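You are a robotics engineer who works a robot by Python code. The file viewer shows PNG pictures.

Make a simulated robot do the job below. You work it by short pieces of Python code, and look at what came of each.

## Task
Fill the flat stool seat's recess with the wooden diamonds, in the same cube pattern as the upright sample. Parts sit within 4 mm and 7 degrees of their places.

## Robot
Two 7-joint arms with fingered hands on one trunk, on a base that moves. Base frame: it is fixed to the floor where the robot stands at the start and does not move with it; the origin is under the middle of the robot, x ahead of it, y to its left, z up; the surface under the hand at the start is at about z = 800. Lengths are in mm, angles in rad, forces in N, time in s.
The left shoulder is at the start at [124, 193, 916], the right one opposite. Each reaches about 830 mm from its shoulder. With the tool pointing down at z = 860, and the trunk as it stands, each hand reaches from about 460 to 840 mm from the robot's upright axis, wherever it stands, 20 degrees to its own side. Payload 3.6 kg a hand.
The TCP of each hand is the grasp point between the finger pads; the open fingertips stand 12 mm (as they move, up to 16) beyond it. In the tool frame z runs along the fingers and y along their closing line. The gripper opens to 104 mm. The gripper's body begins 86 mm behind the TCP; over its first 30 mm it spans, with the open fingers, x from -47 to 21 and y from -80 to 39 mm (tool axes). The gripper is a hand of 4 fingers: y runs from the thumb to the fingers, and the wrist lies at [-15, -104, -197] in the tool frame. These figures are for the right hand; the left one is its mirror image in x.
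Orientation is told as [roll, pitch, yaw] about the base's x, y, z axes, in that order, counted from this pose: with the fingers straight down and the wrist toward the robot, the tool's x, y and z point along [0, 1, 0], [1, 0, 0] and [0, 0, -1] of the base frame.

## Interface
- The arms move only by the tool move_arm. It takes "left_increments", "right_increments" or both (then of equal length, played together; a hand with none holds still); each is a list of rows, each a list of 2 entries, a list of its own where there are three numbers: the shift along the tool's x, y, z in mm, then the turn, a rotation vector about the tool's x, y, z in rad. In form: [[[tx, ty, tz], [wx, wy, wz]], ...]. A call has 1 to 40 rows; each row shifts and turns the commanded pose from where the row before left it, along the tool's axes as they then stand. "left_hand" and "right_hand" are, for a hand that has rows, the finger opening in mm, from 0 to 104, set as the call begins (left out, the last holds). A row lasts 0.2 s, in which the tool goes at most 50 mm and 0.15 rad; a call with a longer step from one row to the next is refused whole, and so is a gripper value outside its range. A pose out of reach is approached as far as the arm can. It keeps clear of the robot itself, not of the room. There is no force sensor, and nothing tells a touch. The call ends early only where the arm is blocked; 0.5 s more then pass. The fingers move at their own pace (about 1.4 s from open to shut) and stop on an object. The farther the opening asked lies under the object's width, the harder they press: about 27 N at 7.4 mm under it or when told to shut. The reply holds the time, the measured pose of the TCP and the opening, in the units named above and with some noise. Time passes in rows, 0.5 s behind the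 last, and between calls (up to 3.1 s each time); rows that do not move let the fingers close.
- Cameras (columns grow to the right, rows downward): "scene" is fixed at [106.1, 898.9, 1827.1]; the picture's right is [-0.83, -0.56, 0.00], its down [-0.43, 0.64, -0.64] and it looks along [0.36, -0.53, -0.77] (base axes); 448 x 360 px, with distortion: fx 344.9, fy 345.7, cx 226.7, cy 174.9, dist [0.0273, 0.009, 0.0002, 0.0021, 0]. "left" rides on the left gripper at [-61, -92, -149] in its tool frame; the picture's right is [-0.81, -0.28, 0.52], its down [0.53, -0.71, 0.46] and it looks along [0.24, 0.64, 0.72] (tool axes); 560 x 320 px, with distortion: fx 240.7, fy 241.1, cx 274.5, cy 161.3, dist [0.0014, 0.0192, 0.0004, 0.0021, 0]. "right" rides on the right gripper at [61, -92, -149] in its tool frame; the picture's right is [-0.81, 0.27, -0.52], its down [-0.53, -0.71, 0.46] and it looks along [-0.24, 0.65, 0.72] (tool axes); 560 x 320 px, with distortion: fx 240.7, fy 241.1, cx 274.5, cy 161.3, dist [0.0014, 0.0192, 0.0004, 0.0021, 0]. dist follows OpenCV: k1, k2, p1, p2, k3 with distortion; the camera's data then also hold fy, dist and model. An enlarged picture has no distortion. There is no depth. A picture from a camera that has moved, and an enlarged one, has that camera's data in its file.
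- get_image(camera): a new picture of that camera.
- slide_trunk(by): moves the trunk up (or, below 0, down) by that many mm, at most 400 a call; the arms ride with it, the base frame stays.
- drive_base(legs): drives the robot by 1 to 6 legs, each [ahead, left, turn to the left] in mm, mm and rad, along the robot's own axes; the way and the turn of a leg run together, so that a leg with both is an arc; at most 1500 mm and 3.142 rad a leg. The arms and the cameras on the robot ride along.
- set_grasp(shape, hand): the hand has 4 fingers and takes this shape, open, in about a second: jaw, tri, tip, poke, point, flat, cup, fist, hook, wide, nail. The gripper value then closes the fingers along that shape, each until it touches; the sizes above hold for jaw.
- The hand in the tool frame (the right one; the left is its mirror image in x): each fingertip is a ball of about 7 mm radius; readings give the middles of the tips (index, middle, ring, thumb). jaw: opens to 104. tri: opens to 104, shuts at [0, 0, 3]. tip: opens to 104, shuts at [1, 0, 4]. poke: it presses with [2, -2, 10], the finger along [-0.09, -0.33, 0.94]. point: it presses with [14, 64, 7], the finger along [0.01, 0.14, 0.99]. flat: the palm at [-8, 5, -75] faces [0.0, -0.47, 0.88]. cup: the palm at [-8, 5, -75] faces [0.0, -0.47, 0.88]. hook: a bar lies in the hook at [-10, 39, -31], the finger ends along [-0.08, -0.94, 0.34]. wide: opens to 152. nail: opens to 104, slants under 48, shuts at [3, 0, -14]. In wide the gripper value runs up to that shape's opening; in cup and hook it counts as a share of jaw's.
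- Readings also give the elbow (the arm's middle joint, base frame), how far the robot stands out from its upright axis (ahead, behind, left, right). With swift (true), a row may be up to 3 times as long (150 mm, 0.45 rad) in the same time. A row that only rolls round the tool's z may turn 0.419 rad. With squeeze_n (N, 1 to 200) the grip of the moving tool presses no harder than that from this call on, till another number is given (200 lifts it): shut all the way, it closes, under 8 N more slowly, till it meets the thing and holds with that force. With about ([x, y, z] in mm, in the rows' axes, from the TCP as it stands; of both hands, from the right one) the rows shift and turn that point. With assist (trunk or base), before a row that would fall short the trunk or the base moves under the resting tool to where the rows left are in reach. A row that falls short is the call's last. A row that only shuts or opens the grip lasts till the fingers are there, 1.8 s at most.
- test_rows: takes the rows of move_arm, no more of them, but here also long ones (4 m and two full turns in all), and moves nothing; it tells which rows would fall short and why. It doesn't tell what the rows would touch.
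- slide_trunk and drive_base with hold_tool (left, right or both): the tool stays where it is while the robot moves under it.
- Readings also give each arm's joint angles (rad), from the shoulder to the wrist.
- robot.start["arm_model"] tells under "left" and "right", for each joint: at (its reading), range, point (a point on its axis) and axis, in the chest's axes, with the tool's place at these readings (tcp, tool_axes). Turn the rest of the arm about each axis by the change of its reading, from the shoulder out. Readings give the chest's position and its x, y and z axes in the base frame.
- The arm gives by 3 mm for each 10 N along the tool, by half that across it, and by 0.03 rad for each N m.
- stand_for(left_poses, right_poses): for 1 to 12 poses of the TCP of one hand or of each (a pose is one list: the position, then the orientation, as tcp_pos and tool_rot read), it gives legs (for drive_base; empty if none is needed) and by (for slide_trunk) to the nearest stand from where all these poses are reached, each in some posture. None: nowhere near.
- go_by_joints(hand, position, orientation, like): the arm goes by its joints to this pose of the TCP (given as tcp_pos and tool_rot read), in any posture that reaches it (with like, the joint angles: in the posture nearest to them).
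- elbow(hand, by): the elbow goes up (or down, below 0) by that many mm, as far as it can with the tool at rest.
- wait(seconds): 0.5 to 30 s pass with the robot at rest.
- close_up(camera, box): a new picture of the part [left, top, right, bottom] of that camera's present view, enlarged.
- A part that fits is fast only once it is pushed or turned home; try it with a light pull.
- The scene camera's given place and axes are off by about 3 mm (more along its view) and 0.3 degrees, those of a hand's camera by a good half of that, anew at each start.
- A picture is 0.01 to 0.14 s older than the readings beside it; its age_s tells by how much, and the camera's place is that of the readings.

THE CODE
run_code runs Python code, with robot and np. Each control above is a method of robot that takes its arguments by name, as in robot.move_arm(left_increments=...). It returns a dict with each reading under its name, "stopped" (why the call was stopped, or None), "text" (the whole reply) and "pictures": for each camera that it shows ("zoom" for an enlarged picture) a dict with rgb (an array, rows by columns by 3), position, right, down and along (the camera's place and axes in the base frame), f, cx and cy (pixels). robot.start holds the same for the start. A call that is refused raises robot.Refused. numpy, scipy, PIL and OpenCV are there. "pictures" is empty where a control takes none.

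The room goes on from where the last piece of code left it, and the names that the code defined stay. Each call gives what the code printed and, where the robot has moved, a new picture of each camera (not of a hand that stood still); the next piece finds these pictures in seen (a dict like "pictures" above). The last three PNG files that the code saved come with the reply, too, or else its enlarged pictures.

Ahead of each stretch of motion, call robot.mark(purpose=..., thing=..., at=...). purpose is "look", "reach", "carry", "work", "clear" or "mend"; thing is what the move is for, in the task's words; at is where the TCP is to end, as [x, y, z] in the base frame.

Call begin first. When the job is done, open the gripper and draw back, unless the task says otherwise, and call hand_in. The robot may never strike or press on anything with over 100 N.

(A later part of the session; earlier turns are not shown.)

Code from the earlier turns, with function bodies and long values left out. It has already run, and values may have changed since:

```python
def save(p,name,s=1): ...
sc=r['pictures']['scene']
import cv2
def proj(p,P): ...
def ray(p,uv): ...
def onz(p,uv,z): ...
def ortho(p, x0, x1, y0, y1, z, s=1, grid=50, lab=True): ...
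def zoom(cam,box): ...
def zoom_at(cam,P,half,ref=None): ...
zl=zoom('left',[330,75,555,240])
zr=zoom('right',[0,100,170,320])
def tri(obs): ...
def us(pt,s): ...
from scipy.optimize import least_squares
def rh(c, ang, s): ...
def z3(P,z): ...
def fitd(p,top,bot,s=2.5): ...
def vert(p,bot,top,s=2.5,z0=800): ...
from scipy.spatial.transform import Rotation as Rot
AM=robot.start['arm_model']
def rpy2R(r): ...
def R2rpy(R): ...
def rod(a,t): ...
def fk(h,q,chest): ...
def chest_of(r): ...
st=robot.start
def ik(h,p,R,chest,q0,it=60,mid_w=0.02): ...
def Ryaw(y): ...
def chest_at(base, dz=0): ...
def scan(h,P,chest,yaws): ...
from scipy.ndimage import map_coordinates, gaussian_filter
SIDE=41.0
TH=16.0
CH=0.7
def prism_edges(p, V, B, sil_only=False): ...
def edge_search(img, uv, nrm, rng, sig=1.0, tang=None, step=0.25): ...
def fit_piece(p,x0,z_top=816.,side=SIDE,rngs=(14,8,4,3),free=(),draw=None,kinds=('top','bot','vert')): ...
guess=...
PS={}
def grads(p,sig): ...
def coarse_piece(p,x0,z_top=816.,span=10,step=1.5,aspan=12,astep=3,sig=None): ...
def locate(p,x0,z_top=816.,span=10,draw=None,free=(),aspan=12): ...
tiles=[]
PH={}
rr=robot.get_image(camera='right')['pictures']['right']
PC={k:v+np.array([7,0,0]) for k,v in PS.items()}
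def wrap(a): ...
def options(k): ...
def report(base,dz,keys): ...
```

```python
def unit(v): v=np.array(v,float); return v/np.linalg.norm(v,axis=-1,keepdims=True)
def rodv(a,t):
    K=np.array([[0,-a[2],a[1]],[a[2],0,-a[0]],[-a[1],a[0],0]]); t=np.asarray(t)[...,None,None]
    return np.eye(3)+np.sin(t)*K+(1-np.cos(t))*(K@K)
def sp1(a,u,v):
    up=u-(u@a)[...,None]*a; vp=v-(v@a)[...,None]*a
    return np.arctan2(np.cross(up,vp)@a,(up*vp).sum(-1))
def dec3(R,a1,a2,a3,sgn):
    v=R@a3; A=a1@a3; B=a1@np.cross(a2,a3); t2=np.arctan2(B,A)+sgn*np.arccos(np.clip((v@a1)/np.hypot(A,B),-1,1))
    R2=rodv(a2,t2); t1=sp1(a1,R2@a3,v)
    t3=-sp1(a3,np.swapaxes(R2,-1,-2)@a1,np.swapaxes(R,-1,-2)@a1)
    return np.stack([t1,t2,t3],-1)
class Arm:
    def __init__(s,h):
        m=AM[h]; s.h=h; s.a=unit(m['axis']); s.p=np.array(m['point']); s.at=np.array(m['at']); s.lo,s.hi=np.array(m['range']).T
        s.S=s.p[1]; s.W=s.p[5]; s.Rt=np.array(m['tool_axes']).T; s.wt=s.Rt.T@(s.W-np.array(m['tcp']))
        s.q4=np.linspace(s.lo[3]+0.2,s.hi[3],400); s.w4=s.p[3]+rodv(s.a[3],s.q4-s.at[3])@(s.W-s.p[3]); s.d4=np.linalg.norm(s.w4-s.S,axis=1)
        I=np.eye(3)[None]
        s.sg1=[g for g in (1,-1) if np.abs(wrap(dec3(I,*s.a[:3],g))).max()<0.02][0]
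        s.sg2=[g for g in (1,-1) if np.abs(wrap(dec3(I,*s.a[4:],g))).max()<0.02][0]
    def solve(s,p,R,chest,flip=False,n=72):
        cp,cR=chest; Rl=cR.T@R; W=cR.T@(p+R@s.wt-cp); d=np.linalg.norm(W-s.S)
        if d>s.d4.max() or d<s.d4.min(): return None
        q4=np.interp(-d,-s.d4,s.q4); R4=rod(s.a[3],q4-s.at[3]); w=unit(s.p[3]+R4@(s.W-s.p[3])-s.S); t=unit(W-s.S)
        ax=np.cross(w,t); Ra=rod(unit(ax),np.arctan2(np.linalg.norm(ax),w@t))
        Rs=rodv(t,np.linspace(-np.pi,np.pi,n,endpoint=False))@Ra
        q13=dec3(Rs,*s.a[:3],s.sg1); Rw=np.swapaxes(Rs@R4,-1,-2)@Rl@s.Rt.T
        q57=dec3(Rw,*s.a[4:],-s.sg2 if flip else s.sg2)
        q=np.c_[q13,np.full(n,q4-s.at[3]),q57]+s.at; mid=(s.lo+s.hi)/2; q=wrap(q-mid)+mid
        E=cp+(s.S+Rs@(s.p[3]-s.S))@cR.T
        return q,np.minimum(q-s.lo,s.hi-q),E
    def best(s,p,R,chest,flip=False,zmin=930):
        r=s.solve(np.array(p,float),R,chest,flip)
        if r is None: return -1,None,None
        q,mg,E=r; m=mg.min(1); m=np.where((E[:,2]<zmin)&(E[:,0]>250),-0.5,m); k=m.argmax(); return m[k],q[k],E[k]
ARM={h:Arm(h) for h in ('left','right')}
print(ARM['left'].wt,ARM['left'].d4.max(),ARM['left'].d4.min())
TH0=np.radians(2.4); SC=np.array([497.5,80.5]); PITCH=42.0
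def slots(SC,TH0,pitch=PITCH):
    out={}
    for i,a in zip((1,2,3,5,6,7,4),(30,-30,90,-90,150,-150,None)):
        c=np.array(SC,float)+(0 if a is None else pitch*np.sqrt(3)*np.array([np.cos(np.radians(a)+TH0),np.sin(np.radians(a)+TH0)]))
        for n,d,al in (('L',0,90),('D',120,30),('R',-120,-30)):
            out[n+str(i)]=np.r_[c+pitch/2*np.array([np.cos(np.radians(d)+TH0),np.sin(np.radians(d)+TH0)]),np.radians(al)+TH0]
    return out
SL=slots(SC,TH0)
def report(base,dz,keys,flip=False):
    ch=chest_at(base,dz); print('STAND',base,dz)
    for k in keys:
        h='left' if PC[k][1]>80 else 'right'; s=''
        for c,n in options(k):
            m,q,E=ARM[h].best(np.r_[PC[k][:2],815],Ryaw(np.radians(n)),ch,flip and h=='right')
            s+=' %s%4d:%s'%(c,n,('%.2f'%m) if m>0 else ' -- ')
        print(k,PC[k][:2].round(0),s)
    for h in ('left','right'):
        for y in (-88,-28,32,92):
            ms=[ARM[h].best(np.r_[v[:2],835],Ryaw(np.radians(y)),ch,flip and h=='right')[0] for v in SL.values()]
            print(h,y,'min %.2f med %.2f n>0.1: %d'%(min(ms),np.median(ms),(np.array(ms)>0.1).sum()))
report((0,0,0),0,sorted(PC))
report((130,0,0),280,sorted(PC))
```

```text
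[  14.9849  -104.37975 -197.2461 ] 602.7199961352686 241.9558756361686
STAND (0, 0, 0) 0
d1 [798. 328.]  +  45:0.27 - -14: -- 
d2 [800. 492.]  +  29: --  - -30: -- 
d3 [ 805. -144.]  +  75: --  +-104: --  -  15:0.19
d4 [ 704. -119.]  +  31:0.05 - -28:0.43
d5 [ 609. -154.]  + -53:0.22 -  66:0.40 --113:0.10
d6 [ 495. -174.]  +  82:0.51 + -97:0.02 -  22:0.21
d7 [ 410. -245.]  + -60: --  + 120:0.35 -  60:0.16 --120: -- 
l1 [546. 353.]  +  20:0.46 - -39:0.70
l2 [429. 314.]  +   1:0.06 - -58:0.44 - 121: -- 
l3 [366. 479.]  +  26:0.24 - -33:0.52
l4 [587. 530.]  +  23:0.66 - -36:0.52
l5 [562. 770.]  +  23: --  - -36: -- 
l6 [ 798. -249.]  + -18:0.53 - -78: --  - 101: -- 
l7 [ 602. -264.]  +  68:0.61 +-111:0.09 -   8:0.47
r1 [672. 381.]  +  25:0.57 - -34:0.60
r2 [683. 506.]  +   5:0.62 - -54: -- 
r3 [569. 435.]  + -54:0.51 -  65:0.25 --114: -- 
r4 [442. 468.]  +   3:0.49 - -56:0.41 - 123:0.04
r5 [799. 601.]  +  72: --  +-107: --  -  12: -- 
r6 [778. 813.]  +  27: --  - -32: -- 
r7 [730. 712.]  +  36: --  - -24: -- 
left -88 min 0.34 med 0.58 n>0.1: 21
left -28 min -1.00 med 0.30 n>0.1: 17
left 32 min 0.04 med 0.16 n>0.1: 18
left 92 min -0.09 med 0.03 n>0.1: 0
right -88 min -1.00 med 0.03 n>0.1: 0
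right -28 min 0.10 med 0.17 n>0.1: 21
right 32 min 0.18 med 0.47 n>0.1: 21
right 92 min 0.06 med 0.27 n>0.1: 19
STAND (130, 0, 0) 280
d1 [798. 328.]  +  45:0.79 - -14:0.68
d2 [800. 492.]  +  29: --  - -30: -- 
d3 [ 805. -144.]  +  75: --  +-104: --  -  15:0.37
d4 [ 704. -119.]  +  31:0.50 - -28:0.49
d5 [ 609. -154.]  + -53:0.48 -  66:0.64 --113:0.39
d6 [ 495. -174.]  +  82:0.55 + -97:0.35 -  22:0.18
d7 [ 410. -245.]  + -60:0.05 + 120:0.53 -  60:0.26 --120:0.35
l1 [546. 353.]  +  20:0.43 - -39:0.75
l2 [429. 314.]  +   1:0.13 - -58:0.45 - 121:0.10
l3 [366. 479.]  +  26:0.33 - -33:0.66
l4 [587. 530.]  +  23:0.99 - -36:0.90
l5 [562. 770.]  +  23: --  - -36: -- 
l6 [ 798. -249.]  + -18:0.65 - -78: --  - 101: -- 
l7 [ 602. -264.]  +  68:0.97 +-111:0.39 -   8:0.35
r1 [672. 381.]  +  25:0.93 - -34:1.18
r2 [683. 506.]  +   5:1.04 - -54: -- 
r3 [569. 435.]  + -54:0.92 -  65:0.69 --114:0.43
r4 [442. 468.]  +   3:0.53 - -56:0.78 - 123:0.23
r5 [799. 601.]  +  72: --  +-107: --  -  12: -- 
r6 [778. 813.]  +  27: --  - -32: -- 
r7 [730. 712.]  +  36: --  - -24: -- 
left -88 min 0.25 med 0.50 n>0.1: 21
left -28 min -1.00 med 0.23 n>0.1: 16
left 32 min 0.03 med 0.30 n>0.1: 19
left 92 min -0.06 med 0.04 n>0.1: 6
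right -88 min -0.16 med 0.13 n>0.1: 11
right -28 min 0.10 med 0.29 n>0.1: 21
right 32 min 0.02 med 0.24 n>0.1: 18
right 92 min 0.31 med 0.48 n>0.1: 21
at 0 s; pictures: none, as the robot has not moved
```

```python
np.set_printoptions(suppress=True,linewidth=200,precision=3)
ch=chest_at((100,0,0),280)
for h,P,sg in (('left',[520,100,835],-1),('right',[520,60,835],1),('right',[600,-160,815],1)):
    for flip in (False,True):
        print(h,P,'flip',flip)
        for y in (-60,-28,0,32,62,92,120):
            m,q,E=ARM[h].best(P,Ryaw(np.radians(y*sg)),ch,flip)
            print('  ',y*sg,round(m,2),None if q is None else q.round(2),None if E is None else E.round(0))
def pose(r,h): return np.array(r[h+'_tcp_pos'],float),rpy2R(r[h+'_tool_rot'])
def row(p0,R0_,p1,R1): return [list(map(float,R0_.T@(np.array(p1)-p0))),list(map(float,Rot.from_matrix(R0_.T@R1).as_rotvec()))]
p,R=pose(st,'right'); P1=np.array([520,60,850.])
rows=[row(p,R,P1,Ryaw(0))]+[[[0,0,0],[0,0,-0.2]]]*9
print(robot.test_rows(right_increments=rows)['text'])
rows=[row(p,R,P1,Ryaw(0))]+[[[0,0,0],[0,0,0.2]]]*9
print(robot.test_rows(right_increments=rows)['text'])
p,R=pose(st,'left'); P1=np.array([520,100,850.])
rows=[row(p,R,P1,Ryaw(0))]+[[[0,0,0],[0,0,-0.2]]]*9
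print(robot.test_rows(left_increments=rows)['text'])
rows=[row(p,R,P1,Ryaw(0))]+[[[0,0,0],[0,0,0.2]]]*10
print(robot.test_rows(left_increments=rows)['text'])
```

```text
left [520, 100, 835] flip False
   60 0.25 [ 1.69  0.34 -2.07  1.92  1.04 -1.71  2.75] [ 450.  274. 1166.]
   28 0.4 [ 1.65  0.52 -2.07  2.11  0.65 -1.58  2.3 ] [ 429.  325. 1157.]
   0 0.32 [ 0.17 -0.04 -0.26  2.19 -0.19 -1.54  0.19] [168. 174. 894.]
   -32 0.37 [ 0.22 -0.01 -0.08  2.14  0.28 -1.58 -0.39] [186. 188. 895.]
   -62 0.53 [ 0.41  0.41 -0.3   1.99  0.86 -1.48 -0.54] [238. 310. 929.]
   -92 0.75 [ 0.86  0.74 -0.89  1.77  1.45 -1.23 -0.9 ] [ 315.  387. 1024.]
   -120 0.85 [ 1.47  0.72 -1.68  1.55  2.02 -1.11 -1.47] [ 391.  376. 1127.]
left [520, 100, 835] flip True
   60 0.36 [ 1.75  0.31 -2.14  1.92 -2.06  1.64 -0.35] [ 454.  264. 1183.]
   28 0.4 [ 1.72  0.48 -2.15  2.11 -2.45  1.53 -0.78] [ 436.  316. 1175.]
   0 0.18 [ 1.84  0.59 -2.32  2.19 -2.69  1.18 -1.08] [ 422.  347. 1205.]
   -32 0.3 [ 0.82  0.87 -1.08  2.14 -2.56  1.08 -2.51] [ 288.  415. 1034.]
   -62 0.45 [ 0.39  0.35 -0.24  1.99 -2.32  1.53  2.55] [234. 292. 921.]
   -92 0.75 [ 0.86  0.74 -0.89  1.77 -1.69  1.23  2.24] [ 315.  387. 1024.]
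   -120 0.88 [ 1.47  0.72 -1.68  1.55 -1.13  1.11  1.67] [ 391.  376. 1127.]
right [520, 60, 835] flip False
   -60 0.25 [ 1.63 -0.14 -1.99  1.46 -1.94  1.75 -0.4 ] [ 450. -121. 1150.]
   -28 0.38 [ 1.67 -0.02 -2.04  1.74 -2.23  1.6  -0.73] [ 458. -161. 1161.]
   0 0.42 [ 1.76  0.09 -2.15  1.9  -2.43  1.32 -1.01] [ 462. -196. 1185.]
   32 0.26 [ 1.71  0.3  -2.1   1.95 -2.6   0.96 -1.56] [ 454. -261. 1172.]
   62 0.55 [ 1.66  0.42 -2.02  1.86 -2.3   0.59 -2.38] [ 442. -295. 1161.]
   92 0.58 [ 0.8   0.23 -0.79  1.65 -2.11  1.41  2.42] [ 341. -243.  963.]
   120 0.72 [ 1.4   0.32 -1.59  1.39 -1.29  1.08  1.94] [ 435. -262. 1095.]
right [520, 60, 835] flip True
   -60 0.25 [ 1.63 -0.14 -1.99  1.46  1.2  -1.75  2.74] [ 450. -121. 1150.]
   -28 0.38 [ 1.67 -0.02 -2.04  1.74  0.91 -1.6   2.41] [ 458. -161. 1161.]
   0 0.56 [ 1.57  0.19 -1.96  1.9   0.6  -1.45  1.95] [ 453. -224. 1133.]
   32 0.56 [ 1.58  0.36 -1.95  1.95  0.53 -1.04  1.43] [ 443. -278. 1137.]
   62 0.66 [ 1.53  0.47 -1.85  1.86  0.87 -0.7   0.6 ] [ 430. -307. 1127.]
   92 0.85 [ 1.34  0.45 -1.55  1.65  1.47 -0.85 -0.52] [ 416. -301. 1082.]
   120 0.72 [ 1.4   0.32 -1.59  1.39  1.85 -1.08 -1.2 ] [ 435. -262. 1095.]
right [600, -160, 815] flip False
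   -60 0.47 [ 1.66  0.45 -2.06  1.67 -2.19  1.53 -0.68] [ 438. -306. 1160.]
   -28 0.38 [ 1.71  0.61 -2.14  1.86 -2.48  1.27 -1.03] [ 418. -351. 1172.]
   0 0.22 [ 1.72  0.76 -2.17  1.9  -2.64  0.92 -1.43] [ 392. -389. 1177.]
   32 0.53 [ 1.53  0.92 -1.89  1.8  -2.33  0.56 -2.39] [ 353. -423. 1146.]
   62 0.63 [ 0.61  0.47 -0.3   1.59 -2.13  1.38  2.37] [ 288. -325.  958.]
   92 1.01 [ 1.37  0.76 -1.55  1.3  -1.13  0.99  1.81] [ 376. -387. 1110.]
   120 0.73 [ 1.52  0.57 -1.79  1.01 -0.89  1.27  1.27] [ 417. -336. 1129.]
right [600, -160, 815] flip True
   -60 0.47 [ 1.66  0.45 -2.06  1.67  0.95 -1.53  2.47] [ 438. -306. 1160.]
   -28 0.62 [ 1.56  0.67 -1.94  1.86  0.59 -1.35  1.99] [ 403. -365. 1139.]
   0 0.61 [ 1.55  0.82 -1.94  1.9   0.5  -0.99  1.56] [ 374. -402. 1144.]
   32 0.71 [ 1.43  0.93 -1.75  1.8   0.83 -0.62  0.66] [ 344. -426. 1130.]
   62 0.92 [ 1.35  0.9  -1.59  1.59  1.63 -0.64 -0.56] [ 347. -419. 1116.]
   92 0.93 [ 1.3   0.76 -1.43  1.3   1.93 -1.04 -1.31] [ 371. -386. 1097.]
   120 0.7 [ 1.47  0.57 -1.69  1.01  2.17 -1.31 -1.84] [ 414. -338. 1119.]
right hand would fall short: row 8, 9, 10 (row 8: joint 7 at its end (1 is at the shoulder); short by 0.0 mm and 0.175 rad; another posture of the arm reaches the last pose; with assist the robot looks for a place from which the rows are in reach)
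right fingertips at the last pose, as now bent (base frame): [[501.0, 115.0, 848.0], [517.0, 120.0, 847.0], [534.0, 124.0, 851.0], [533.0, 2.0, 848.0]]
every row is in reach
right fingertips at the last pose, as now bent (base frame): [[513.0, 2.0, 847.0], [496.0, 5.0, 846.0], [479.0, 9.0, 850.0], [533.0, 117.0, 849.0]]
every row is in reach
left fingertips at the last pose, as now bent (base frame): [[514.0, 159.0, 846.0], [497.0, 156.0, 845.0], [480.0, 153.0, 849.0], [534.0, 44.0, 847.0]]
every row is in reach
left fingertips at the last pose, as now bent (base frame): [[491.0, 51.0, 846.0], [506.0, 43.0, 845.0], [521.0, 35.0, 849.0], [545.0, 155.0, 847.0]]
at 0 s; pictures: scene
```

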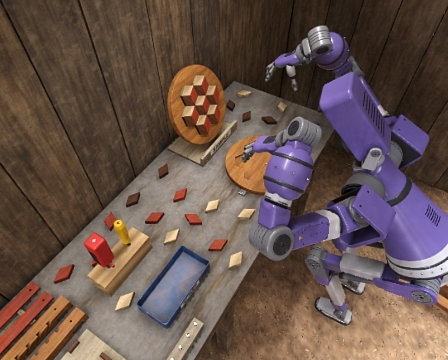

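```python
def seg_pt(A,B,P):
    d=B-A; t=np.clip(((P-A)*d).sum(-1)/(d*d).sum(-1),0,1); return np.linalg.norm(A+t[...,None]*d-P,axis=-1)
OBS=[(np.array([647,730,z]),28) for z in (940,1005)]+[(np.array([652,647,z]),15) for z in (930,985)]
def best2(h,p,yaw,ch):
    R=Ryaw(np.radians(yaw)); p=np.array(p,float); r=ARM[h].solve(p,R,ch,False,48)
    if r is None: return -1
    q,mg,E=r; m=mg.min(1)
    if h=='right': m=np.where(q[:,6]>0.8,-1,m)
    m=np.where(E[:,2]<930,-0.5,m)
    W=p+R@ARM[h].wt
    for P,rad in OBS: m=np.where(seg_pt(E,E+(W-E)*0.85,P)<rad+65,np.minimum(m,-0.3),m)
    return m.max()
picksB=[('r5',72),('r6',-32),('r7',96),('l5',24),('d2',29)]
placesB=[('R1',32),('R3',-28),('R4',-88),('L6',32),('D4',-28),('L4',-28)]
res=[]
for dz in (0,140,280):
    out=[]
    for bx in (60,100,140,170):
        for by in (200,250,300,350,400,450):
            for hd in (-40,-25,-10,0):
                ch=chest_at((bx,by,np.radians(hd)),dz)
                ms=[best2('left',np.r_[PC[k][:2],815],y,ch) for k,y in picksB]+[best2('left',np.r_[SL[k][:2],840],y,ch) for k,y in placesB]
                out.append((np.sort(ms)[0]+0.3*np.sort(ms)[1]+0.1*np.sort(ms)[2],bx,by,hd,np.round(ms,2)))
    out.sort(key=lambda t:-t[0]); print('dz',dz)
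    for o in out[:6]: print(o[1:])
```

```text
dz 0
(60, 400, -25, array([0.2 , 0.45, 0.33, 0.28, 0.32, 0.13, 0.31, 0.62, 0.07, 0.32, 0.34]))
(60, 450, -40, array([0.37, 0.12, 0.55, 0.23, 0.16, 0.11, 0.26, 0.61, 0.04, 0.27, 0.31]))
(100, 450, -40, array([0.28, 0.14, 0.48, 0.14, 0.05, 0.09, 0.26, 0.56, 0.06, 0.27, 0.27]))
(100, 400, -40, array([0.39, 0.19, 0.55, 0.3 , 0.17, 0.04, 0.21, 0.5 , 0.04, 0.25, 0.26]))
(60, 400, -40, array([0.49, 0.11, 0.64, 0.3 , 0.25, 0.1 , 0.25, 0.59, 0.03, 0.26, 0.27]))
(100, 350, -25, array([0.19, 0.04, 0.38, 0.33, 0.29, 0.06, 0.26, 0.57, 0.06, 0.28, 0.31]))
dz 140
(60, 400, -40, array([0.55, 0.49, 0.67, 0.33, 0.64, 0.38, 0.34, 0.67, 0.26, 0.47, 0.6 ]))
(100, 350, -25, array([0.42, 0.57, 0.44, 0.32, 0.64, 0.33, 0.31, 0.63, 0.21, 0.44, 0.56]))
(60, 450, -40, array([0.44, 0.81, 0.56, 0.19, 0.61, 0.39, 0.52, 0.86, 0.33, 0.62, 0.66]))
(100, 400, -40, array([0.45, 0.72, 0.62, 0.24, 0.52, 0.38, 0.27, 0.57, 0.22, 0.41, 0.52]))
(60, 400, -25, array([0.46, 0.58, 0.39, 0.29, 0.65, 0.24, 0.56, 0.66, 0.19, 0.54, 0.55]))
(140, 400, -40, array([0.41, 0.69, 0.59, 0.16, 0.27, 0.32, 0.23, 0.48, 0.15, 0.37, 0.47]))
dz 280
(100, 450, -40, array([0.62, 0.81, 0.53, 0.33, 0.81, 0.32, 0.62, 0.76, 0.26, 0.63, 0.64]))
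(100, 400, -40, array([0.64, 0.33, 0.63, 0.44, 0.84, 0.44, 0.57, 0.88, 0.23, 0.62, 0.68]))
(140, 450, -40, array([0.53, 0.89, 0.47, 0.24, 0.7 , 0.29, 0.55, 0.74, 0.21, 0.55, 0.58]))
(140, 400, -40, array([0.62, 0.8 , 0.55, 0.36, 0.79, 0.37, 0.51, 0.79, 0.13, 0.54, 0.62]))
(170, 450, -40, array([0.52, 0.82, 0.42, 0.18, 0.67, 0.27, 0.54, 0.71, 0.17, 0.5 , 0.54]))
(170, 350, -25, array([0.56, 0.66, 0.41, 0.4 , 0.75, 0.25, 0.48, 0.7 , 0.13, 0.49, 0.52]))
at 0 s; pictures: none, as the robot has not moved
```

```python
robot.mark(purpose='reach',thing='wooden diamonds',at=[556,-118,1200])
r=robot.slide_trunk(by=160); print(r['text']); last=r
```

```text
time_s: 2.6
left_tcp_pos: [417.3, 230.1, 1162.7]
left_tool_rot: [-0.001, 0.002, 0.001]
left_width: 103.6
left_shape: jaw
left_fingertips: [[-6.8, 58.4, 2.5], [10.7, 59.5, 4.5], [28.2, 59.8, -0.1], [0.1, -58.6, 2.5]]
left_joint angles: [2.517, 1.009, -0.902, 2.03, 1.618, -2.014, 0.981]
left_elbow: [255.9, 446.7, 1157.0]
right_tcp_pos: [556.9, -117.7, 1198.9]
right_tool_rot: [-0.003, 0.001, -0.001]
right_width: 103.6
right_shape: jaw
right_fingertips: [[6.4, 57.7, 2.8], [-11.2, 59.6, 4.5], [-28.4, 58.7, 0.5], [-0.3, -58.6, 1.5]]
right_joint angles: [2.595, 0.51, -1.119, 1.44, -1.812, 1.887, -2.292]
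right_elbow: [338.5, -323.0, 1207.2]
trunk travel left (down, up): [-310.0, 226.0]
robot x, y, heading: [0.9, -1.0, -0.003]
stands out: [633.0, 283.0, 521.0, 399.0]
chest position: [69.2, 0.9, 1088.2]
chest axes: [[0.8301, 0.0, -0.5577], [0.0, 1.0, 0.0], [0.5577, 0.0, 0.8301]]
at 3 s; pictures: scene, right, left
```

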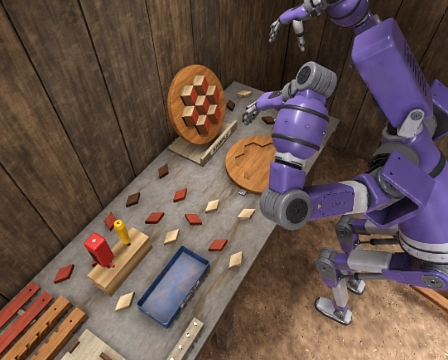

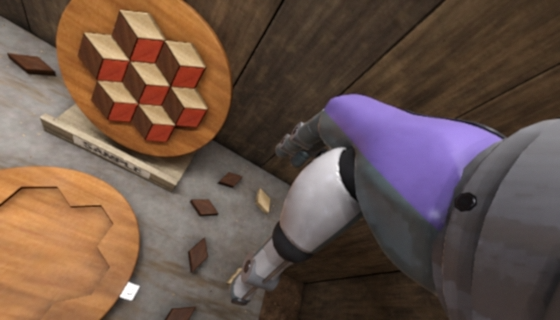

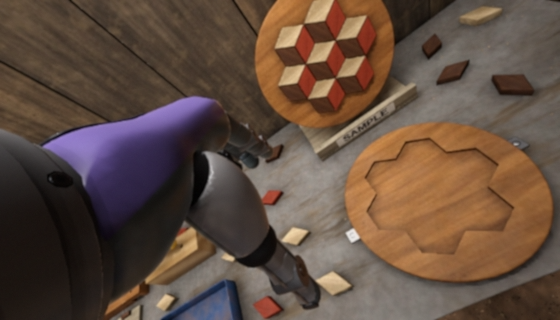

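```python
z=zoom('left',[240,0,430,125]); save(z,'a.png',2)
z=zoom('scene',[255,95,335,160]); save(z,'b.png',2.5); zsb=z
z=zoom('scene',[222,130,297,195]); save(z,'c.png',2.5); zsc=z
```

```text
at 3 s; pictures: a.png, b.png, c.png
```

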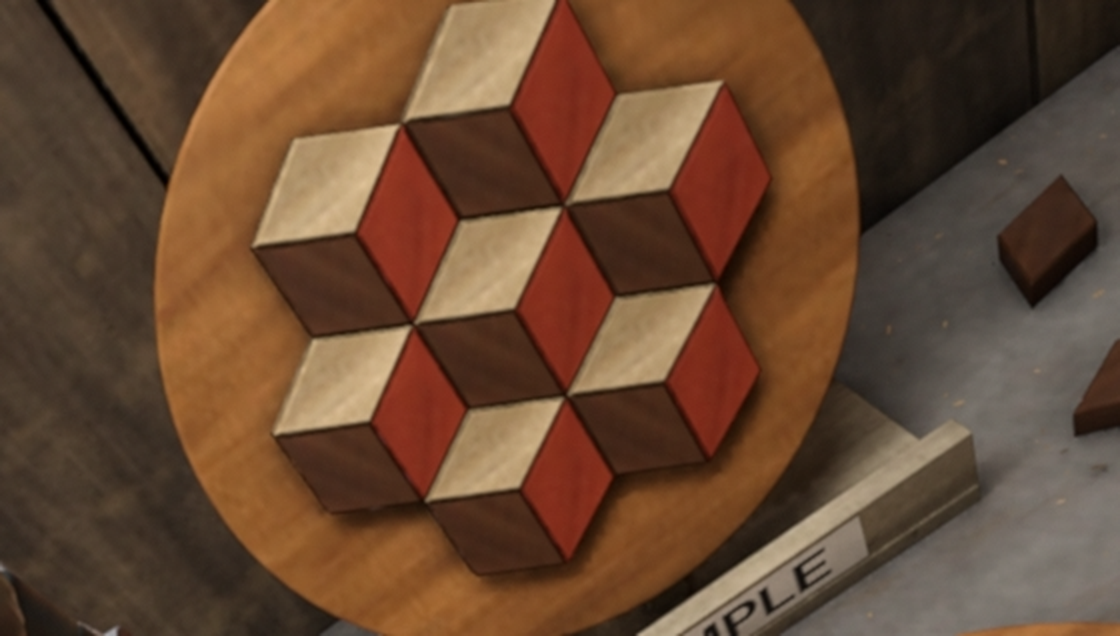

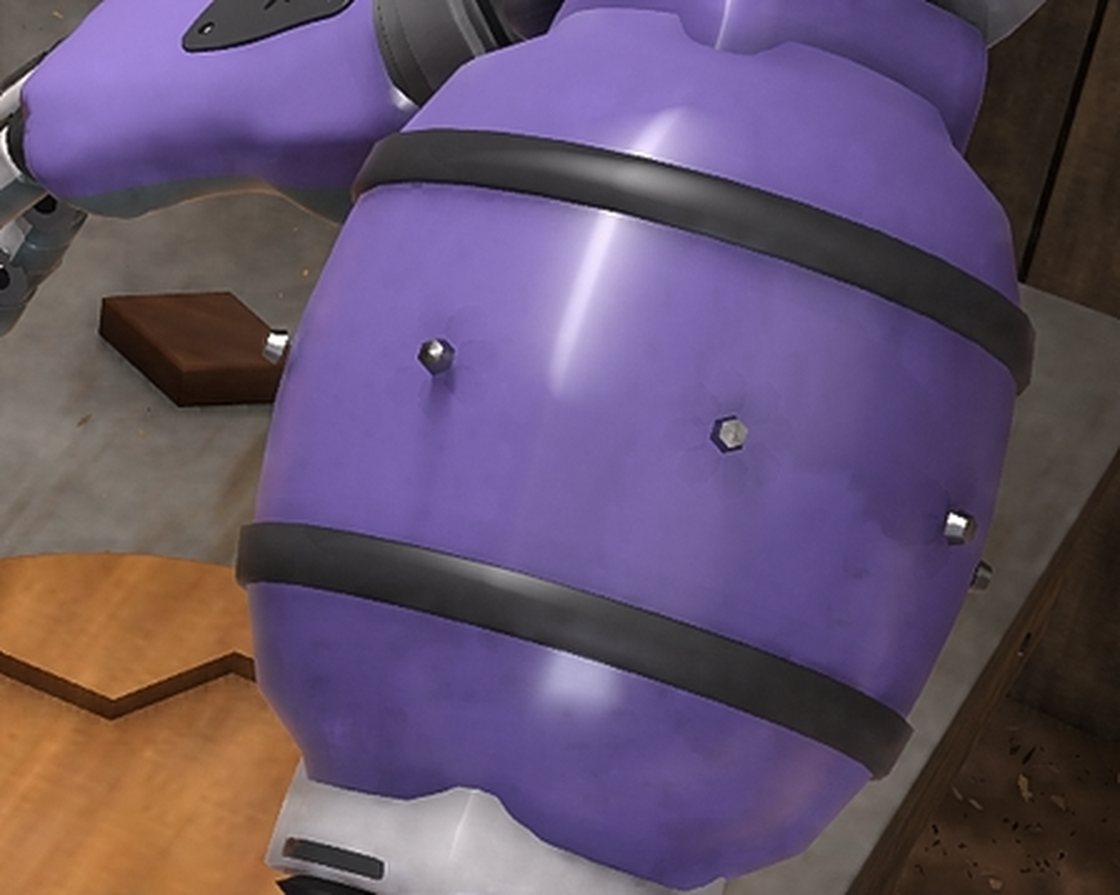

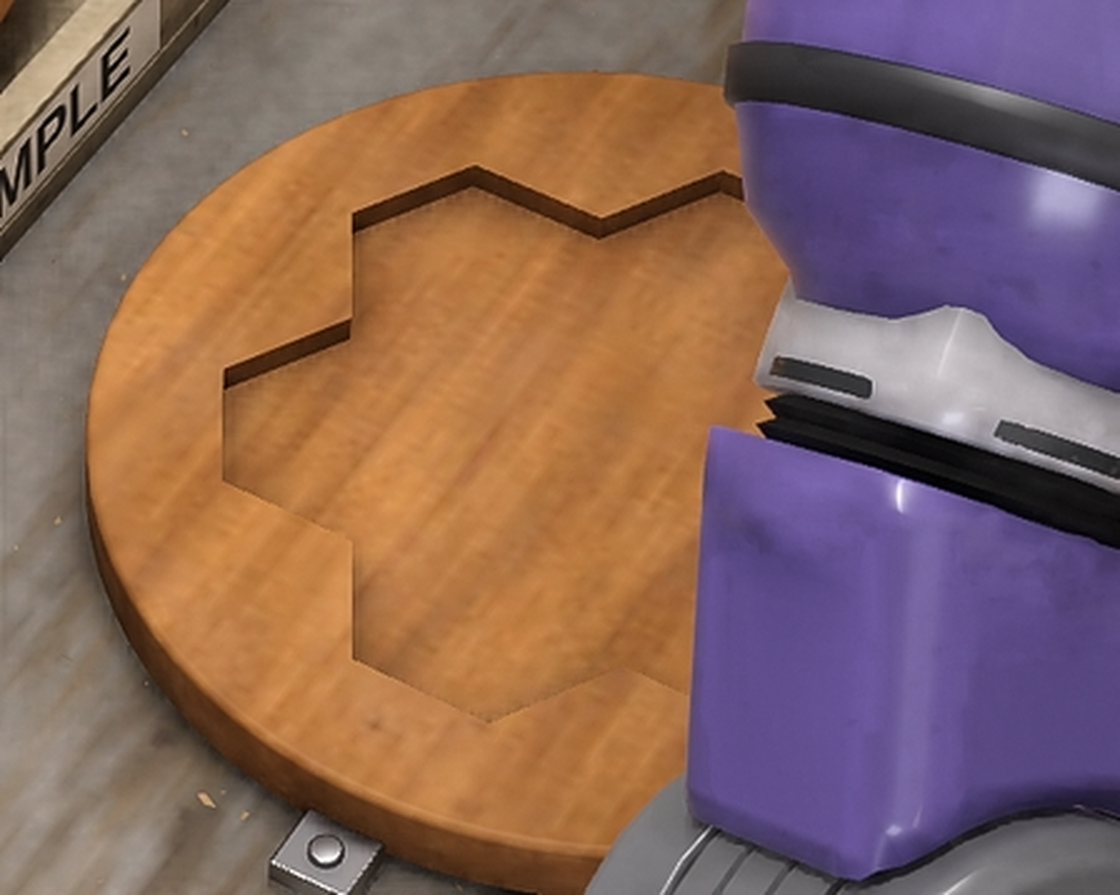

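```python
cl=seen['left']; cr=seen['right']
zA=zoom('left',[240,0,430,125]); zB=zoom('right',[50,0,240,160])
# rectify the sample on a plane through its face
def plane_view(p,O,u,v,half=170,s=2):
    a=(np.arange(2*half*s)+.5)/s-half; A,B=np.meshgrid(a,a)
    uv=proj(p,O+A[...,None]*u-B[...,None]*v).astype(np.float32)
    return cv2.remap(np.ascontiguousarray(p['rgb']),uv[...,0],uv[...,1],cv2.INTER_CUBIC)
pts=[(zA,us(q,2)) for q in [(515,311),(358,234),(510,107),(670,191),(666,382),(521,491),(371,423)]]
hexc=[(0,0)]+[(42*np.sqrt(3)*np.cos(a),42*np.sqrt(3)*np.sin(a)) for a in np.radians([120,60,0,-60,-120,180])]
K=np.array([[zA['f'],0,zA['cx']],[0,zA['f'],zA['cy']],[0,0,1]])
ok,rv,tv=cv2.solvePnP(np.array([[x,y,0] for x,y in hexc],float),np.array([q for _,q in pts]),K,None,flags=cv2.SOLVEPNP_IPPE)
Rc=np.c_[zA['right'],zA['down'],zA['along']]; Rs=Rc@cv2.Rodrigues(rv)[0]; O=zA['position']+Rc@tv.ravel()
print('sample centre',O,'right',Rs[:,0],'up',Rs[:,1])
save(plane_view(cl,O,Rs[:,0],Rs[:,1]),'a.png')
def recess_poly(SC,th,s,dl):
    # counter-clockwise outline, offset outwards by dl
    P=[]
    for k in range(6):
        a=np.radians(30+60*k); c=s*np.sqrt(3)*np.array([np.cos(a),np.sin(a)])
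        for b in (-90,-30,30): P.append(c+s*np.array([np.cos(a+np.radians(b)),np.sin(a+np.radians(b))]))
    P=np.array(P); d=unit(np.roll(P,-1,0)-P); n=np.c_[d[:,1],-d[:,0]]; n0=np.roll(n,1,0)
    P=P+dl*(n+n0)/(1+(n*n0).sum(1))[:,None]
    c_,s_=np.cos(th),np.sin(th)
    return P@np.array([[c_,s_],[-s_,c_]])+SC
class View:
    def __init__(s,pics):
        s.pics=sorted(pics,key=lambda p:-p['f']); p=pics[0]
        s.pos=np.array(p['position'],float); R=np.c_[p['right'],p['down'],p['along']]; U,_,Vt=np.linalg.svd(R); s.R=U@Vt
        for p in s.pics:
            if 'img' not in p: p['img']=p['rgb'].astype(np.float32)
    def cam(s): return s.pos,s.R
def topix(p,n):
    return proj(dict(p,position=np.zeros(3),right=np.array([1.,0,0]),down=np.array([0,1.,0]),along=np.array([0,0,1.])),np.concatenate([n,np.ones(n.shape[:-1]+(1,))],-1))
def tonorm(p,uv):
    d=ray(dict(p,right=np.array([1.,0,0]),down=np.array([0,1.,0]),along=np.array([0,0,1.])),uv); return d[...,:2]/d[...,2:]
def nproj(cam,P):
    q=(np.asarray(P)-cam[0])@cam[1]; return q[...,:2]/q[...,2:]
from scipy.ndimage import gaussian_filter1d
def measure(view,cam,A,B,ts,rng_mm,pol=0,gmin=1.5,sig_mm=0.25):
    """edge points along A-B; pol=+1: brighter on the left of A->B in the picture. returns ts, normalised points, normals, strength"""
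    P=A+ts[:,None]*(B-A); n0=nproj(cam,P); n1=nproj(cam,P+0.5*unit(B-A)); depth=np.linalg.norm(P-cam[0],axis=1)
    done=np.zeros(len(ts),bool); out=np.full((len(ts),2),np.nan); G=np.zeros(len(ts))
    for p in view.pics:
        H,W=p['img'].shape[:2]; uv=topix(p,n0); sc_=p['f']/np.median(depth); rng=max(2.0,rng_mm*sc_)
        m=~done&(uv[:,0]>rng+2)&(uv[:,0]<W-3-rng)&(uv[:,1]>rng+2)&(uv[:,1]<H-3-rng)
        if not m.any(): continue
        tg=unit(topix(p,n1[m])-uv[m]); nr=np.c_[tg[:,1],-tg[:,0]]; sig=max(0.9,sig_mm*sc_); step=0.25
        t=np.arange(-rng-3*sig,rng+3*sig+.01,step); L=max(2,0.8*sc_); offs=np.linspace(-L,L,7)
        pts=uv[m][:,None,None,:]+offs[None,:,None,None]*tg[:,None,None,:]+t[None,None,:,None]*nr[:,None,None,:]
        pts=pts.astype(np.float32).reshape(-1,len(t),2)
        prof=cv2.remap(p['img'],pts[...,0],pts[...,1],cv2.INTER_CUBIC,borderMode=cv2.BORDER_REPLICATE).reshape(m.sum(),len(offs),len(t),3).mean(1)
        g=gaussian_filter1d(prof,sig/step,axis=1,order=1)/step*sig*2.5
        g=np.linalg.norm(g,axis=-1) if pol==0 else np.clip(pol*g.sum(-1)/np.sqrt(3),0,None)
        w=np.exp(-0.5*(t/(rng*1.0))**2)*(np.abs(t)<=rng); pk=(g>=np.roll(g,1,1))&(g>=np.roll(g,-1,1)); k=np.clip((g*w*pk).argmax(1),1,len(t)-2); i=np.arange(len(k))
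        a,b,c=g[i,k-1],g[i,k],g[i,k+1]; o=t[k]+step*np.clip(0.5*(a-c)/np.minimum(a-2*b+c,-1e-9),-1,1)
        out[m]=tonorm(p,uv[m]+o[:,None]*nr); G[m]=b*(np.abs(t[k])<=rng); done|=m
    ok=G>gmin; tg=unit(n1-n0)
    return ts[ok],out[ok],np.c_[tg[:,1],-tg[:,0]][ok],G[ok],depth[ok]
def grab(cam,pts,mag=3):
    """whole picture plus enlargements that cover the given world points"""
    p=robot.get_image(camera=cam)['pictures'][cam]; H,W=p['rgb'].shape[:2]; uv=proj(p,np.array(pts,float))
    uv=uv[(uv[:,0]>0)&(uv[:,0]<W)&(uv[:,1]>0)&(uv[:,1]<H)]; pics=[p]
    if len(uv):
        w,h=W/mag,H/mag; lo=np.maximum(uv.min(0)-5,0); hi=np.minimum(uv.max(0)+5,[W,H])
        def cs(a,b,w,M):
            n=int(np.ceil(max(b-a-w,0)/(w*0.85)))+1
            return np.clip(np.linspace(a+w/2,b-w/2,n) if n>1 else np.array([(a+b)/2]),w/2,M-w/2)
        for cu in cs(lo[0],hi[0],w,W):
            for cv_ in cs(lo[1],hi[1],h,H):
                if ((np.abs(uv[:,0]-cu)<w/2+5)&(np.abs(uv[:,1]-cv_)<h/2+5)).any(): pics.append(zoom(cam,[cu-w/2,cv_-h/2,cu+w/2,cv_+h/2]))
    return View(pics)
def dense(P,n=4): return np.concatenate([P+(np.roll(P,-1,0)-P)*t for t in np.arange(n)/n])
RP=z3(recess_poly(SC,TH0,42,0.6),825)
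VL1=grab('left',dense(RP),5); VR1=grab('right',dense(RP),5); VS1=grab('scene',dense(RP),6)
VL0=View([zl]); VR0=View([zr])
print(len(VL1.pics),len(VR1.pics),len(VS1.pics),[p['f'] for p in VL1.pics])
```

```text
sample centre [769.712  93.801 987.699] right [ 0.064 -0.998 -0.008] up [0.414 0.019 0.91 ]
7 7 2 [1204.9, 1203.4, 1201.9, 1200.3, 1195.8, 1195.8, 240.7]
at 3 s; pictures: a.png
```

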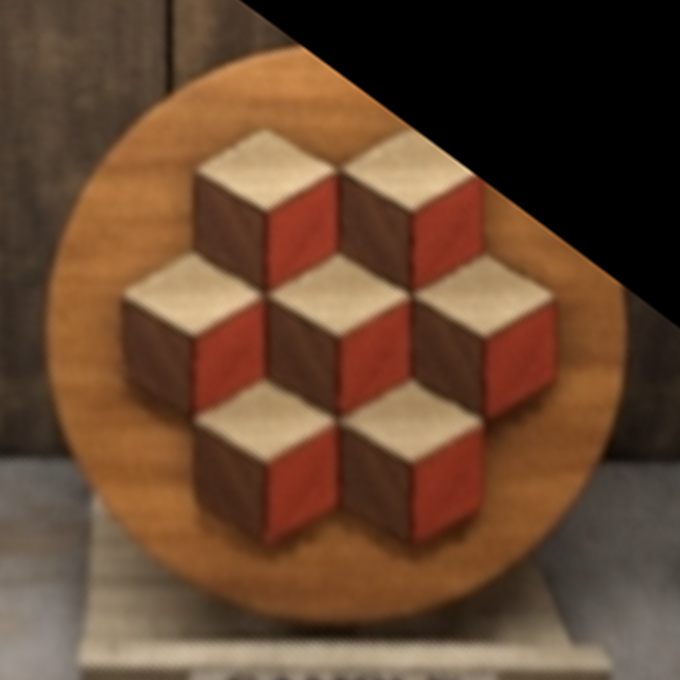

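```python
def camx(cam,x):  # correction in the camera's own axes
    return cam[0]+cam[1]@x[:3],cam[1]@Rot.from_rotvec(x[3:6]).as_matrix()
def seat_edges(seat,campos):
    P=recess_poly(seat[:2],seat[3],seat[4],seat[5]); T=z3(P,seat[2]); F=z3(P,seat[2]-seat[6]); E=[]
    for i in range(18):
        j=(i+1)%18; d=unit(P[j]-P[i]); nin=np.array([-d[1],d[0]]); v=campos-T[i]
        E.append(('T',i,j,-1))
        if nin@v[:2]/v[2]>0.2: E.append(('F',i,j,1))
    return E
def seat_pts(seat):
    P=recess_poly(seat[:2],seat[3],seat[4],seat[5]); return {'T':z3(P,seat[2]),'F':z3(P,seat[2]-seat[6])}
def meas_seat(view,cam,seat,rng,gmin=6):
    D=seat_pts(seat); M=[]
    for k,i,j,pol in seat_edges(seat,cam[0]):
        ts,n,nr,G,dep=measure(view,cam,D[k][i],D[k][j],np.linspace(.1,.9,12),rng,pol,gmin)
        if len(ts): M.append((k,i,j,ts,n,nr,dep))
    return M
def res_seat(M,cam,D):
    if not M: return np.zeros(0)
    P=np.concatenate([D[k][i]+ts[:,None]*(D[k][j]-D[k][i]) for k,i,j,ts,*_ in M])
    n=np.concatenate([m[4] for m in M]); nr=np.concatenate([m[5] for m in M]); dep=np.concatenate([m[6] for m in M])
    return ((nproj(cam,P)-n)*nr).sum(1)*dep
seat=np.array([497.5,80.5,825,TH0,42.0,0.6,8.0])
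views=[('left',VL0),('left',VL1),('right',VR0),('right',VR1),('scene',VS1)]
CAL={'left':np.zeros(6),'right':np.zeros(6),'scene':np.zeros(6)}
# start for the scene camera: shift found from the diamonds
CAL['scene'][:3]=VS1.R.T@np.array([7,0,0.])
def bundle(views,seat,CAL,rngs=(6,4,2,1),dv=None):
    dv=np.zeros((len(views),6)) if dv is None else dv
    for rng in rngs:
        Ms=[meas_seat(v,camx(camx(v.cam(),CAL[c]),dv[i]),seat,rng) for i,(c,v) in enumerate(views)]
        def un(y): return y[:7],{'left':y[7:13],'right':y[13:19],'scene':y[19:25]},y[25:].reshape(-1,6)
        def f(y):
            s,C,d=un(y); D=seat_pts(s); sg=max(0.15,rng/6)
            r=np.concatenate([res_seat(Ms[i],camx(camx(v.cam(),C[c]),d[i]),D) for i,(c,v) in enumerate(views)])/sg
            r=np.sign(r)*np.sqrt(np.log1p(r*r))*0.5
            pr=[C['left']/np.r_[[1.5]*3,[.003]*3],C['right']/np.r_[[1.5]*3,[.003]*3],C['scene']/np.r_[3,3,6,[.005]*3],(d/np.r_[[.4]*3,[.0012]*3]).ravel()]
            return np.concatenate([r]+pr)
        y0=np.r_[seat,CAL['left'],CAL['right'],CAL['scene'],dv.ravel()]
        xs=np.r_[1,1,1,.01,.1,.1,.1,np.tile([1,1,1,.003,.003,.003],3+len(views))]
        s=least_squares(f,y0,x_scale=xs,max_nfev=25); seat,CAL,dv=un(s.x)
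    D=seat_pts(seat)
    for i,(c,v) in enumerate(views):
        r=res_seat(Ms[i],camx(camx(v.cam(),CAL[c]),dv[i]),D); print(c,len(r),'med',np.median(np.abs(r)).round(3),'in',(np.abs(r)<0.4).mean().round(2),dv[i][:3],dv[i][3:]*1000)
    cov=np.linalg.inv(s.jac.T@s.jac); print('seat',seat,'sd',np.sqrt(np.diag(cov))[:7])
    for c in CAL: print(c,CAL[c][:3],CAL[c][3:]*1000)
    return seat,CAL,dv
seat,CAL,dv=bundle(views,seat,CAL)
```

```text
numpy/_core/fromnumeric.py:3860: RuntimeWarning: Mean of empty slice.
  return _methods._mean(a, axis=axis, dtype=dtype,
numpy/_core/_methods.py:144: RuntimeWarning: invalid value encountered in scalar divide
  ret = ret.dtype.type(ret / rcount)
code20:45: RuntimeWarning: Mean of empty slice.
  r=res_seat(Ms[i],camx(camx(v.cam(),CAL[c]),dv[i]),D); print(c,len(r),'med',np.median(np.abs(r)).round(3),'in',(np.abs(r)<0.4).mean().round(2),dv[i][:3],dv[i][3:]*1000)
left 0 med nan in nan [0. 0. 0.] [0. 0. 0.]
left 0 med nan in nan [0. 0. 0.] [0. 0. 0.]
right 0 med nan in nan [0. 0. 0.] [0. 0. 0.]
right 0 med nan in nan [0. 0. 0.] [0. 0. 0.]
scene 0 med nan in nan [0. 0. 0.] [0. 0. 0.]
Traceback (most recent call last):
  File "code20", line 49, in <module>
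    seat,CAL,dv=bundle(views,seat,CAL)
                ~~~~~~^^^^^^^^^^^^^^^^
  File "code20", line 46, in bundle
    cov=np.linalg.inv(s.jac.T@s.jac); print('seat',seat,'sd',np.sqrt(np.diag(cov))[:7])
numpy.linalg.LinAlgError: Singular matrix
at 3 s; pictures: none, as the robot has not moved
```

```python
def topix(p,n):
    return proj(dict(p,position=np.zeros(3),right=np.array([1.,0,0]),down=np.array([0,1.,0]),along=np.array([0,0,1.])),100*np.concatenate([n,np.ones(n.shape[:-1]+(1,))],-1))
seat,CAL,dv=bundle(views,seat,CAL)
def vortho(view,cam,c,half,z,s=4):
    xs=c[0]+half[0]-(np.arange(int(2*half[0]*s))+.5)/s; ys=c[1]+half[1]-(np.arange(int(2*half[1]*s))+.5)/s
    X,Y=np.meshgrid(xs,ys,indexing='ij'); P=np.stack([X,Y,np.full_like(X,z)],-1); n=nproj(cam,P); im=np.zeros(X.shape+(3,),np.uint8)
    front=(P-cam[0])@cam[1][:,2]>10
    for p in view.pics[::-1]:
        uv=topix(p,n).astype(np.float32); H,W=p['rgb'].shape[:2]; m=front&(uv[...,0]>=0)&(uv[...,0]<=W-1)&(uv[...,1]>=0)&(uv[...,1]<=H-1)
        im[m]=cv2.remap(np.ascontiguousarray(p['rgb']),uv[...,0],uv[...,1],cv2.INTER_CUBIC,borderMode=cv2.BORDER_REPLICATE)[m]
    def px(Q):
        Q=np.atleast_2d(Q); 
        if Q.shape[1]==3: d=Q-cam[0]; Q=cam[0]+d*((z-cam[0][2])/d[:,2])[:,None]
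        return np.c_[(c[1]+half[1]-Q[:,1])*s-.5,(c[0]+half[0]-Q[:,0])*s-.5]
    return im,px
def poly(im,pts,col=(0,255,0),closed=True): cv2.polylines(im,[np.round(pts*16).astype(np.int32)],closed,col,1,cv2.LINE_AA,4)
ims=[]
for i in (1,3):
    c,v=views[i]; im,px=vortho(v,camx(camx(v.cam(),CAL[c]),dv[i]),seat[:2],(125,125),seat[2],3); poly(im,px(seat_pts(seat)['T'])); ims.append(im)
save(np.hstack(ims),'a.png')
```

```text
left 324 med 0.076 in 1.0 [-0.127 -0.135 -0.195] [ 0.348 -0.489 -0.293]
left 324 med 0.046 in 1.0 [0.091 0.097 0.303] [-0.658  0.963  0.323]
right 136 med 0.163 in 0.84 [-0.09   0.383 -0.035] [-1.588  0.04  -0.451]
right 149 med 0.04 in 1.0 [ 0.158 -0.309 -0.074] [ 1.541 -0.288  0.165]
scene 185 med 0.134 in 0.96 [-0.018  0.046  0.009] [ 0.24  -0.075 -0.112]
seat [496.805  80.502 826.479   0.046  42.096   0.057   8.463] sd [1.144 1.11  1.519 0.002 0.106 0.05  0.056]
left [-0.5   -0.531  1.511] [-1.945  2.97   0.19 ]
right [ 0.958  1.045 -1.523] [-0.294 -1.552 -1.788]
scene [-0.981  2.565  2.058] [ 4.173 -1.296 -1.936]
at 3 s; pictures: a.png
```

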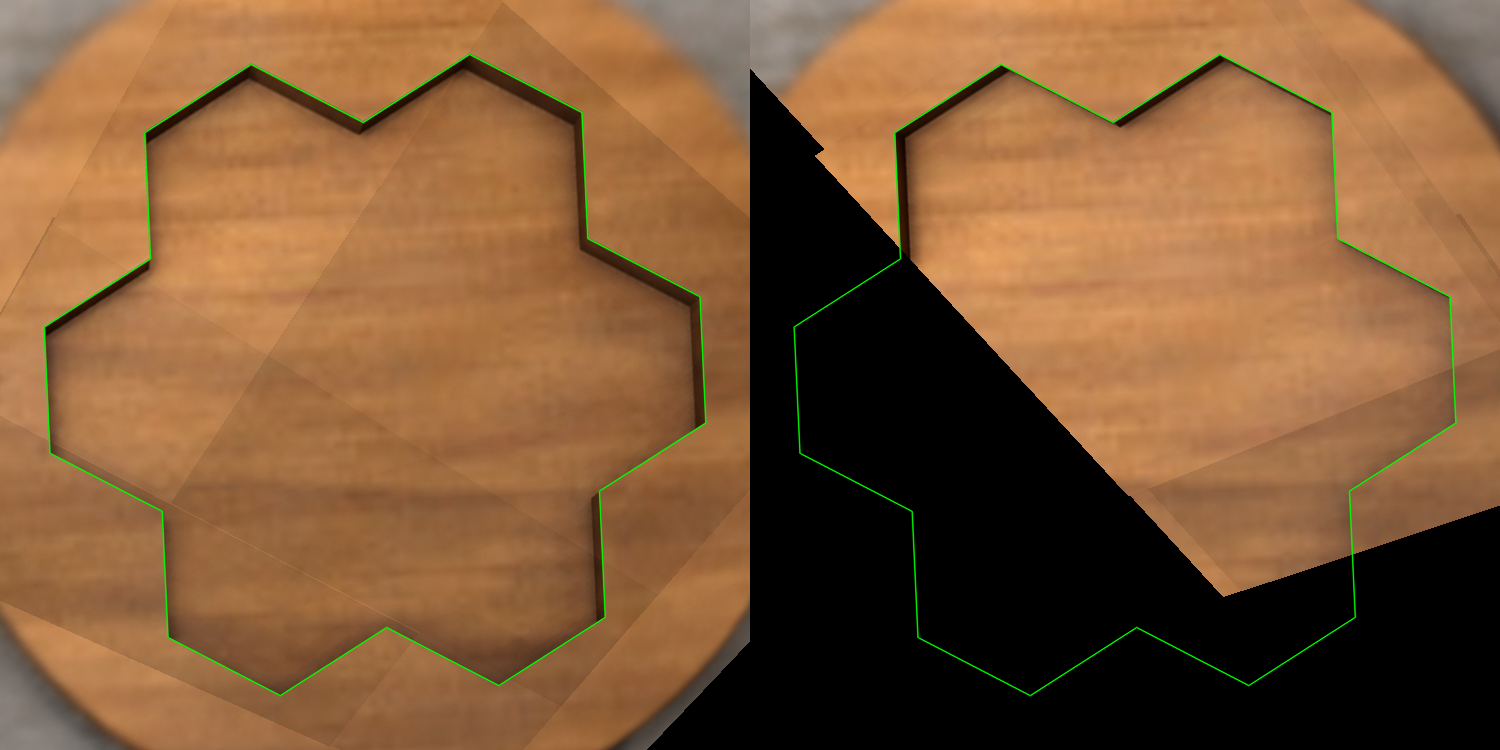

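```python
def calp(p,c):
    v=View([p]); pos,R=camx(v.cam(),CAL[c]); return dict(p,position=pos,right=R[:,0],down=R[:,1],along=R[:,2])
sc=seen['scene']
for k in ('d1','d2','r1','r2','r3','r4','r6','l1','l3','l4','l5','d3','d4','l6'):
    z=calp(zoom_at('scene',[PS[k][0],PS[k][1],810],37,sc),'scene')
    X,s,med,inl=locate(z,PS[k]+[5,0,0],span=12,free=('side','th'))
    print(k,X[:2].round(1),np.degrees(X[2]).round(1),'side',X[4].round(2),'th',X[5].round(2),round(s,2),round(med,2),round(inl,2)); 
    if inl>0.9: PC[k]=X[:3]
for c,ks in (('left',('l1','l2','r4','d4','d5','d3','l6')),('right',('d1','d3','d4','d5'))):
    for k in ks:
        z=calp(zoom_at(c,[PC[k][0],PC[k][1],810],46,seen[c]),c)
        X,s,med,inl=locate(z,PC[k],span=9,free=('side','th'))
        print(c,k,X[:2].round(1),np.degrees(X[2]).round(1),'side',X[4].round(2),'th',X[5].round(2),round(s,2),round(med,2),round(inl,2))
def chest_at(base,dz=160):
    Rb=Rot.from_euler('z',base[2]).as_matrix()
    return (np.array([base[0],base[1],0])+Rb@np.array([68.3,1.5,1088.2]),Rb@Rot.from_euler('y',0.5916).as_matrix())
SL=slots(seat[:2],seat[3])
planA=[('right','l6',-18,'L1',32),('left','d1',-14,'D1',-88),('right','d5',-52,'D3',-28),('left','l1',21,'L3',32),('left','r3',-55,'R7',-88),('right','d4',31,'D7',-28),('right','d7',0,'D6',-28),('left','r1',-35,'R6',32),
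 ('right','l7',9,'L2',-28),('left','r2',5,'R2',-88),('left','r4',3,'R5',-88),('left','l2',-59,'L5',-28),('right','d3',15,'D2',-88),('right','d6',22,'D5',-88),('left','l3',-34,'L7',-28),('left','l4',-36,'L6',-28)]
out=[]
for bx in (30,50,70,90,110):
    for by in (-40,0,40,80,120):
        for hd in (-20,-10,0,10):
            ch=chest_at((bx,by,np.radians(hd)))
            ms=np.array([[best2(h,np.r_[PC[k][:2],815],y,ch),best2(h,np.r_[SL[s][:2],840],y2,ch)] for h,k,y,s,y2 in planA])
            out.append((np.minimum(ms,0.35).sum(),bx,by,hd,ms))
out.sort(key=lambda t:-t[0])
print([p[1] for p in planA])
for o in out[:5]: print(o[:4]); print(o[4].T.round(2))
```

```text
d1 [795.4 327. ] -73.7 side 41.74 th 16.33 4.42 0.01 1.0
d2 [796.9 490.8] -89.7 side 41.47 th 16.13 5.05 0.01 1.0
r1 [668.8 379.9] -94.2 side 41.36 th 16.57 5.15 0.01 1.0
r2 [679.9 505.1] 65.6 side 41.37 th 16.26 5.1 0.03 1.0
r3 [565.9 433.8] 4.7 side 41.45 th 15.94 5.04 0.02 1.0
r4 [438.7 466.5] 63.3 side 41.37 th 16.32 4.63 0.03 1.0
r6 [773.1 812. ] 88.3 side 41.42 th 16.24 4.9 0.0 1.0
l1 [542.8 351.9] 81.2 side 41.59 th 14.62 4.78 0.04 0.97
l3 [362.1 477.2] 86.7 side 40.44 th 16.37 5.16 0.03 1.0
l4 [582.6 528.7] 84.5 side 41.8 th 13.66 4.37 0.03 1.0
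l5 [556.4 768.7] 84.4 side 41.43 th 14.94 4.71 0.17 1.0
d3 [ 802.7 -147.6] -45.3 side 41.41 th 16.15 4.82 0.02 1.0
d4 [ 702.  -122.9] -87.7 side 41.57 th 16.16 2.73 0.26 0.93
l6 [ 798.7 -253. ] 41.7 side 40.45 th 15.94 3.55 0.02 0.98
left l1 [545.1 354.1] 81.2 side 39.89 th 20.78 5.39 0.12 0.98
left l2 [428.3 317. ] 61.3 side 37.41 th 35.02 4.74 0.16 0.95
left r4 [439.3 468.9] 63.5 side 41.4 th 16.35 4.31 0.01 1.0
left d4 [ 704.1 -121.9] -88.0 side 41.23 th 17.53 4.7 0.23 1.0
left d5 [ 607.3 -157.3] 7.6 side 41.6 th 16.52 3.71 0.25 1.0
left d3 [ 805.3 -147.2] -45.2 side 41.23 th 17.53 3.98 0.02 1.0
left l6 [ 801.4 -252.5] 41.6 side 41.15 th 16.27 3.47 0.03 1.0
right d1 [795.3 328.9] -73.8 side 41.36 th 16.97 4.76 0.19 1.0
right d3 [ 801.8 -145.3] -45.4 side 40.21 th 18.39 4.2 0.03 0.92
right d4 [ 700.5 -120.8] -88.2 side 41.42 th 15.95 4.84 0.0 1.0
right d5 [ 605.8 -156.1] 7.9 side 39.89 th 21.17 4.07 0.06 1.0
['l6', 'd1', 'd5', 'l1', 'r3', 'd4', 'd7', 'r1', 'l7', 'r2', 'r4', 'l2', 'd3', 'd6', 'l3', 'l4']
(np.float64(8.259701914146197), 70, 40, 10)
[[ 0.79  0.51  0.41  0.36  0.88  0.25 -1.    1.05  0.45  1.07  0.3   0.3   0.27  0.01  0.41  0.91]
 [ 0.48  0.81  0.33  0.33  0.38  0.1   0.33  0.16  0.44  0.75  0.69  0.47  0.33  0.34  0.18  0.07]]
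(np.float64(7.760897260357707), 30, 80, 0)
[[ 0.35  0.51  0.51  0.36  0.94 -0.5   0.03  1.05  0.34  1.11  0.23  0.26 -1.    0.29  0.33  0.94]
 [ 0.71  0.84  0.32  0.4   0.44  0.2   0.35  0.25  0.53  0.83  0.76  0.55  0.32  0.38  0.26  0.12]]
(np.float64(7.455244992584866), 50, 40, 0)
[[ 0.68  0.69  0.49  0.32  0.86  0.07 -1.    1.08  0.52  1.1   0.29  0.28 -0.02  0.17  0.43  0.92]
 [ 0.71  0.74  0.22  0.26  0.31  0.27  0.24  0.09  0.51  0.82  0.6   0.39  0.25  0.35  0.11  0.  ]]
(np.float64(7.312809791388448), 30, 0, 10)
[[ 0.79 -1.    0.42  0.57  0.78  0.21 -1.    0.8   0.54  0.65  0.52  0.52  0.14  0.11  0.64  0.63]
 [ 0.71  0.83  0.3   0.43  0.49  0.31  0.32  0.19  0.5   0.77  0.78  0.55  0.3   0.34  0.26  0.19]]
(np.float64(7.234773559766386), 30, 40, 10)
[[ 0.7  -1.    0.43  0.52  0.86  0.06 -1.    0.96  0.48  0.87  0.41  0.44  0.02  0.14  0.5   0.88]
 [ 0.63  0.89  0.38  0.48  0.53  0.19  0.36  0.28  0.47  0.67  0.67  0.62  0.32  0.37  0.32  0.21]]
at 3 s; pictures: 113_zoom.png, 114_zoom.png, 115_zoom.png
```

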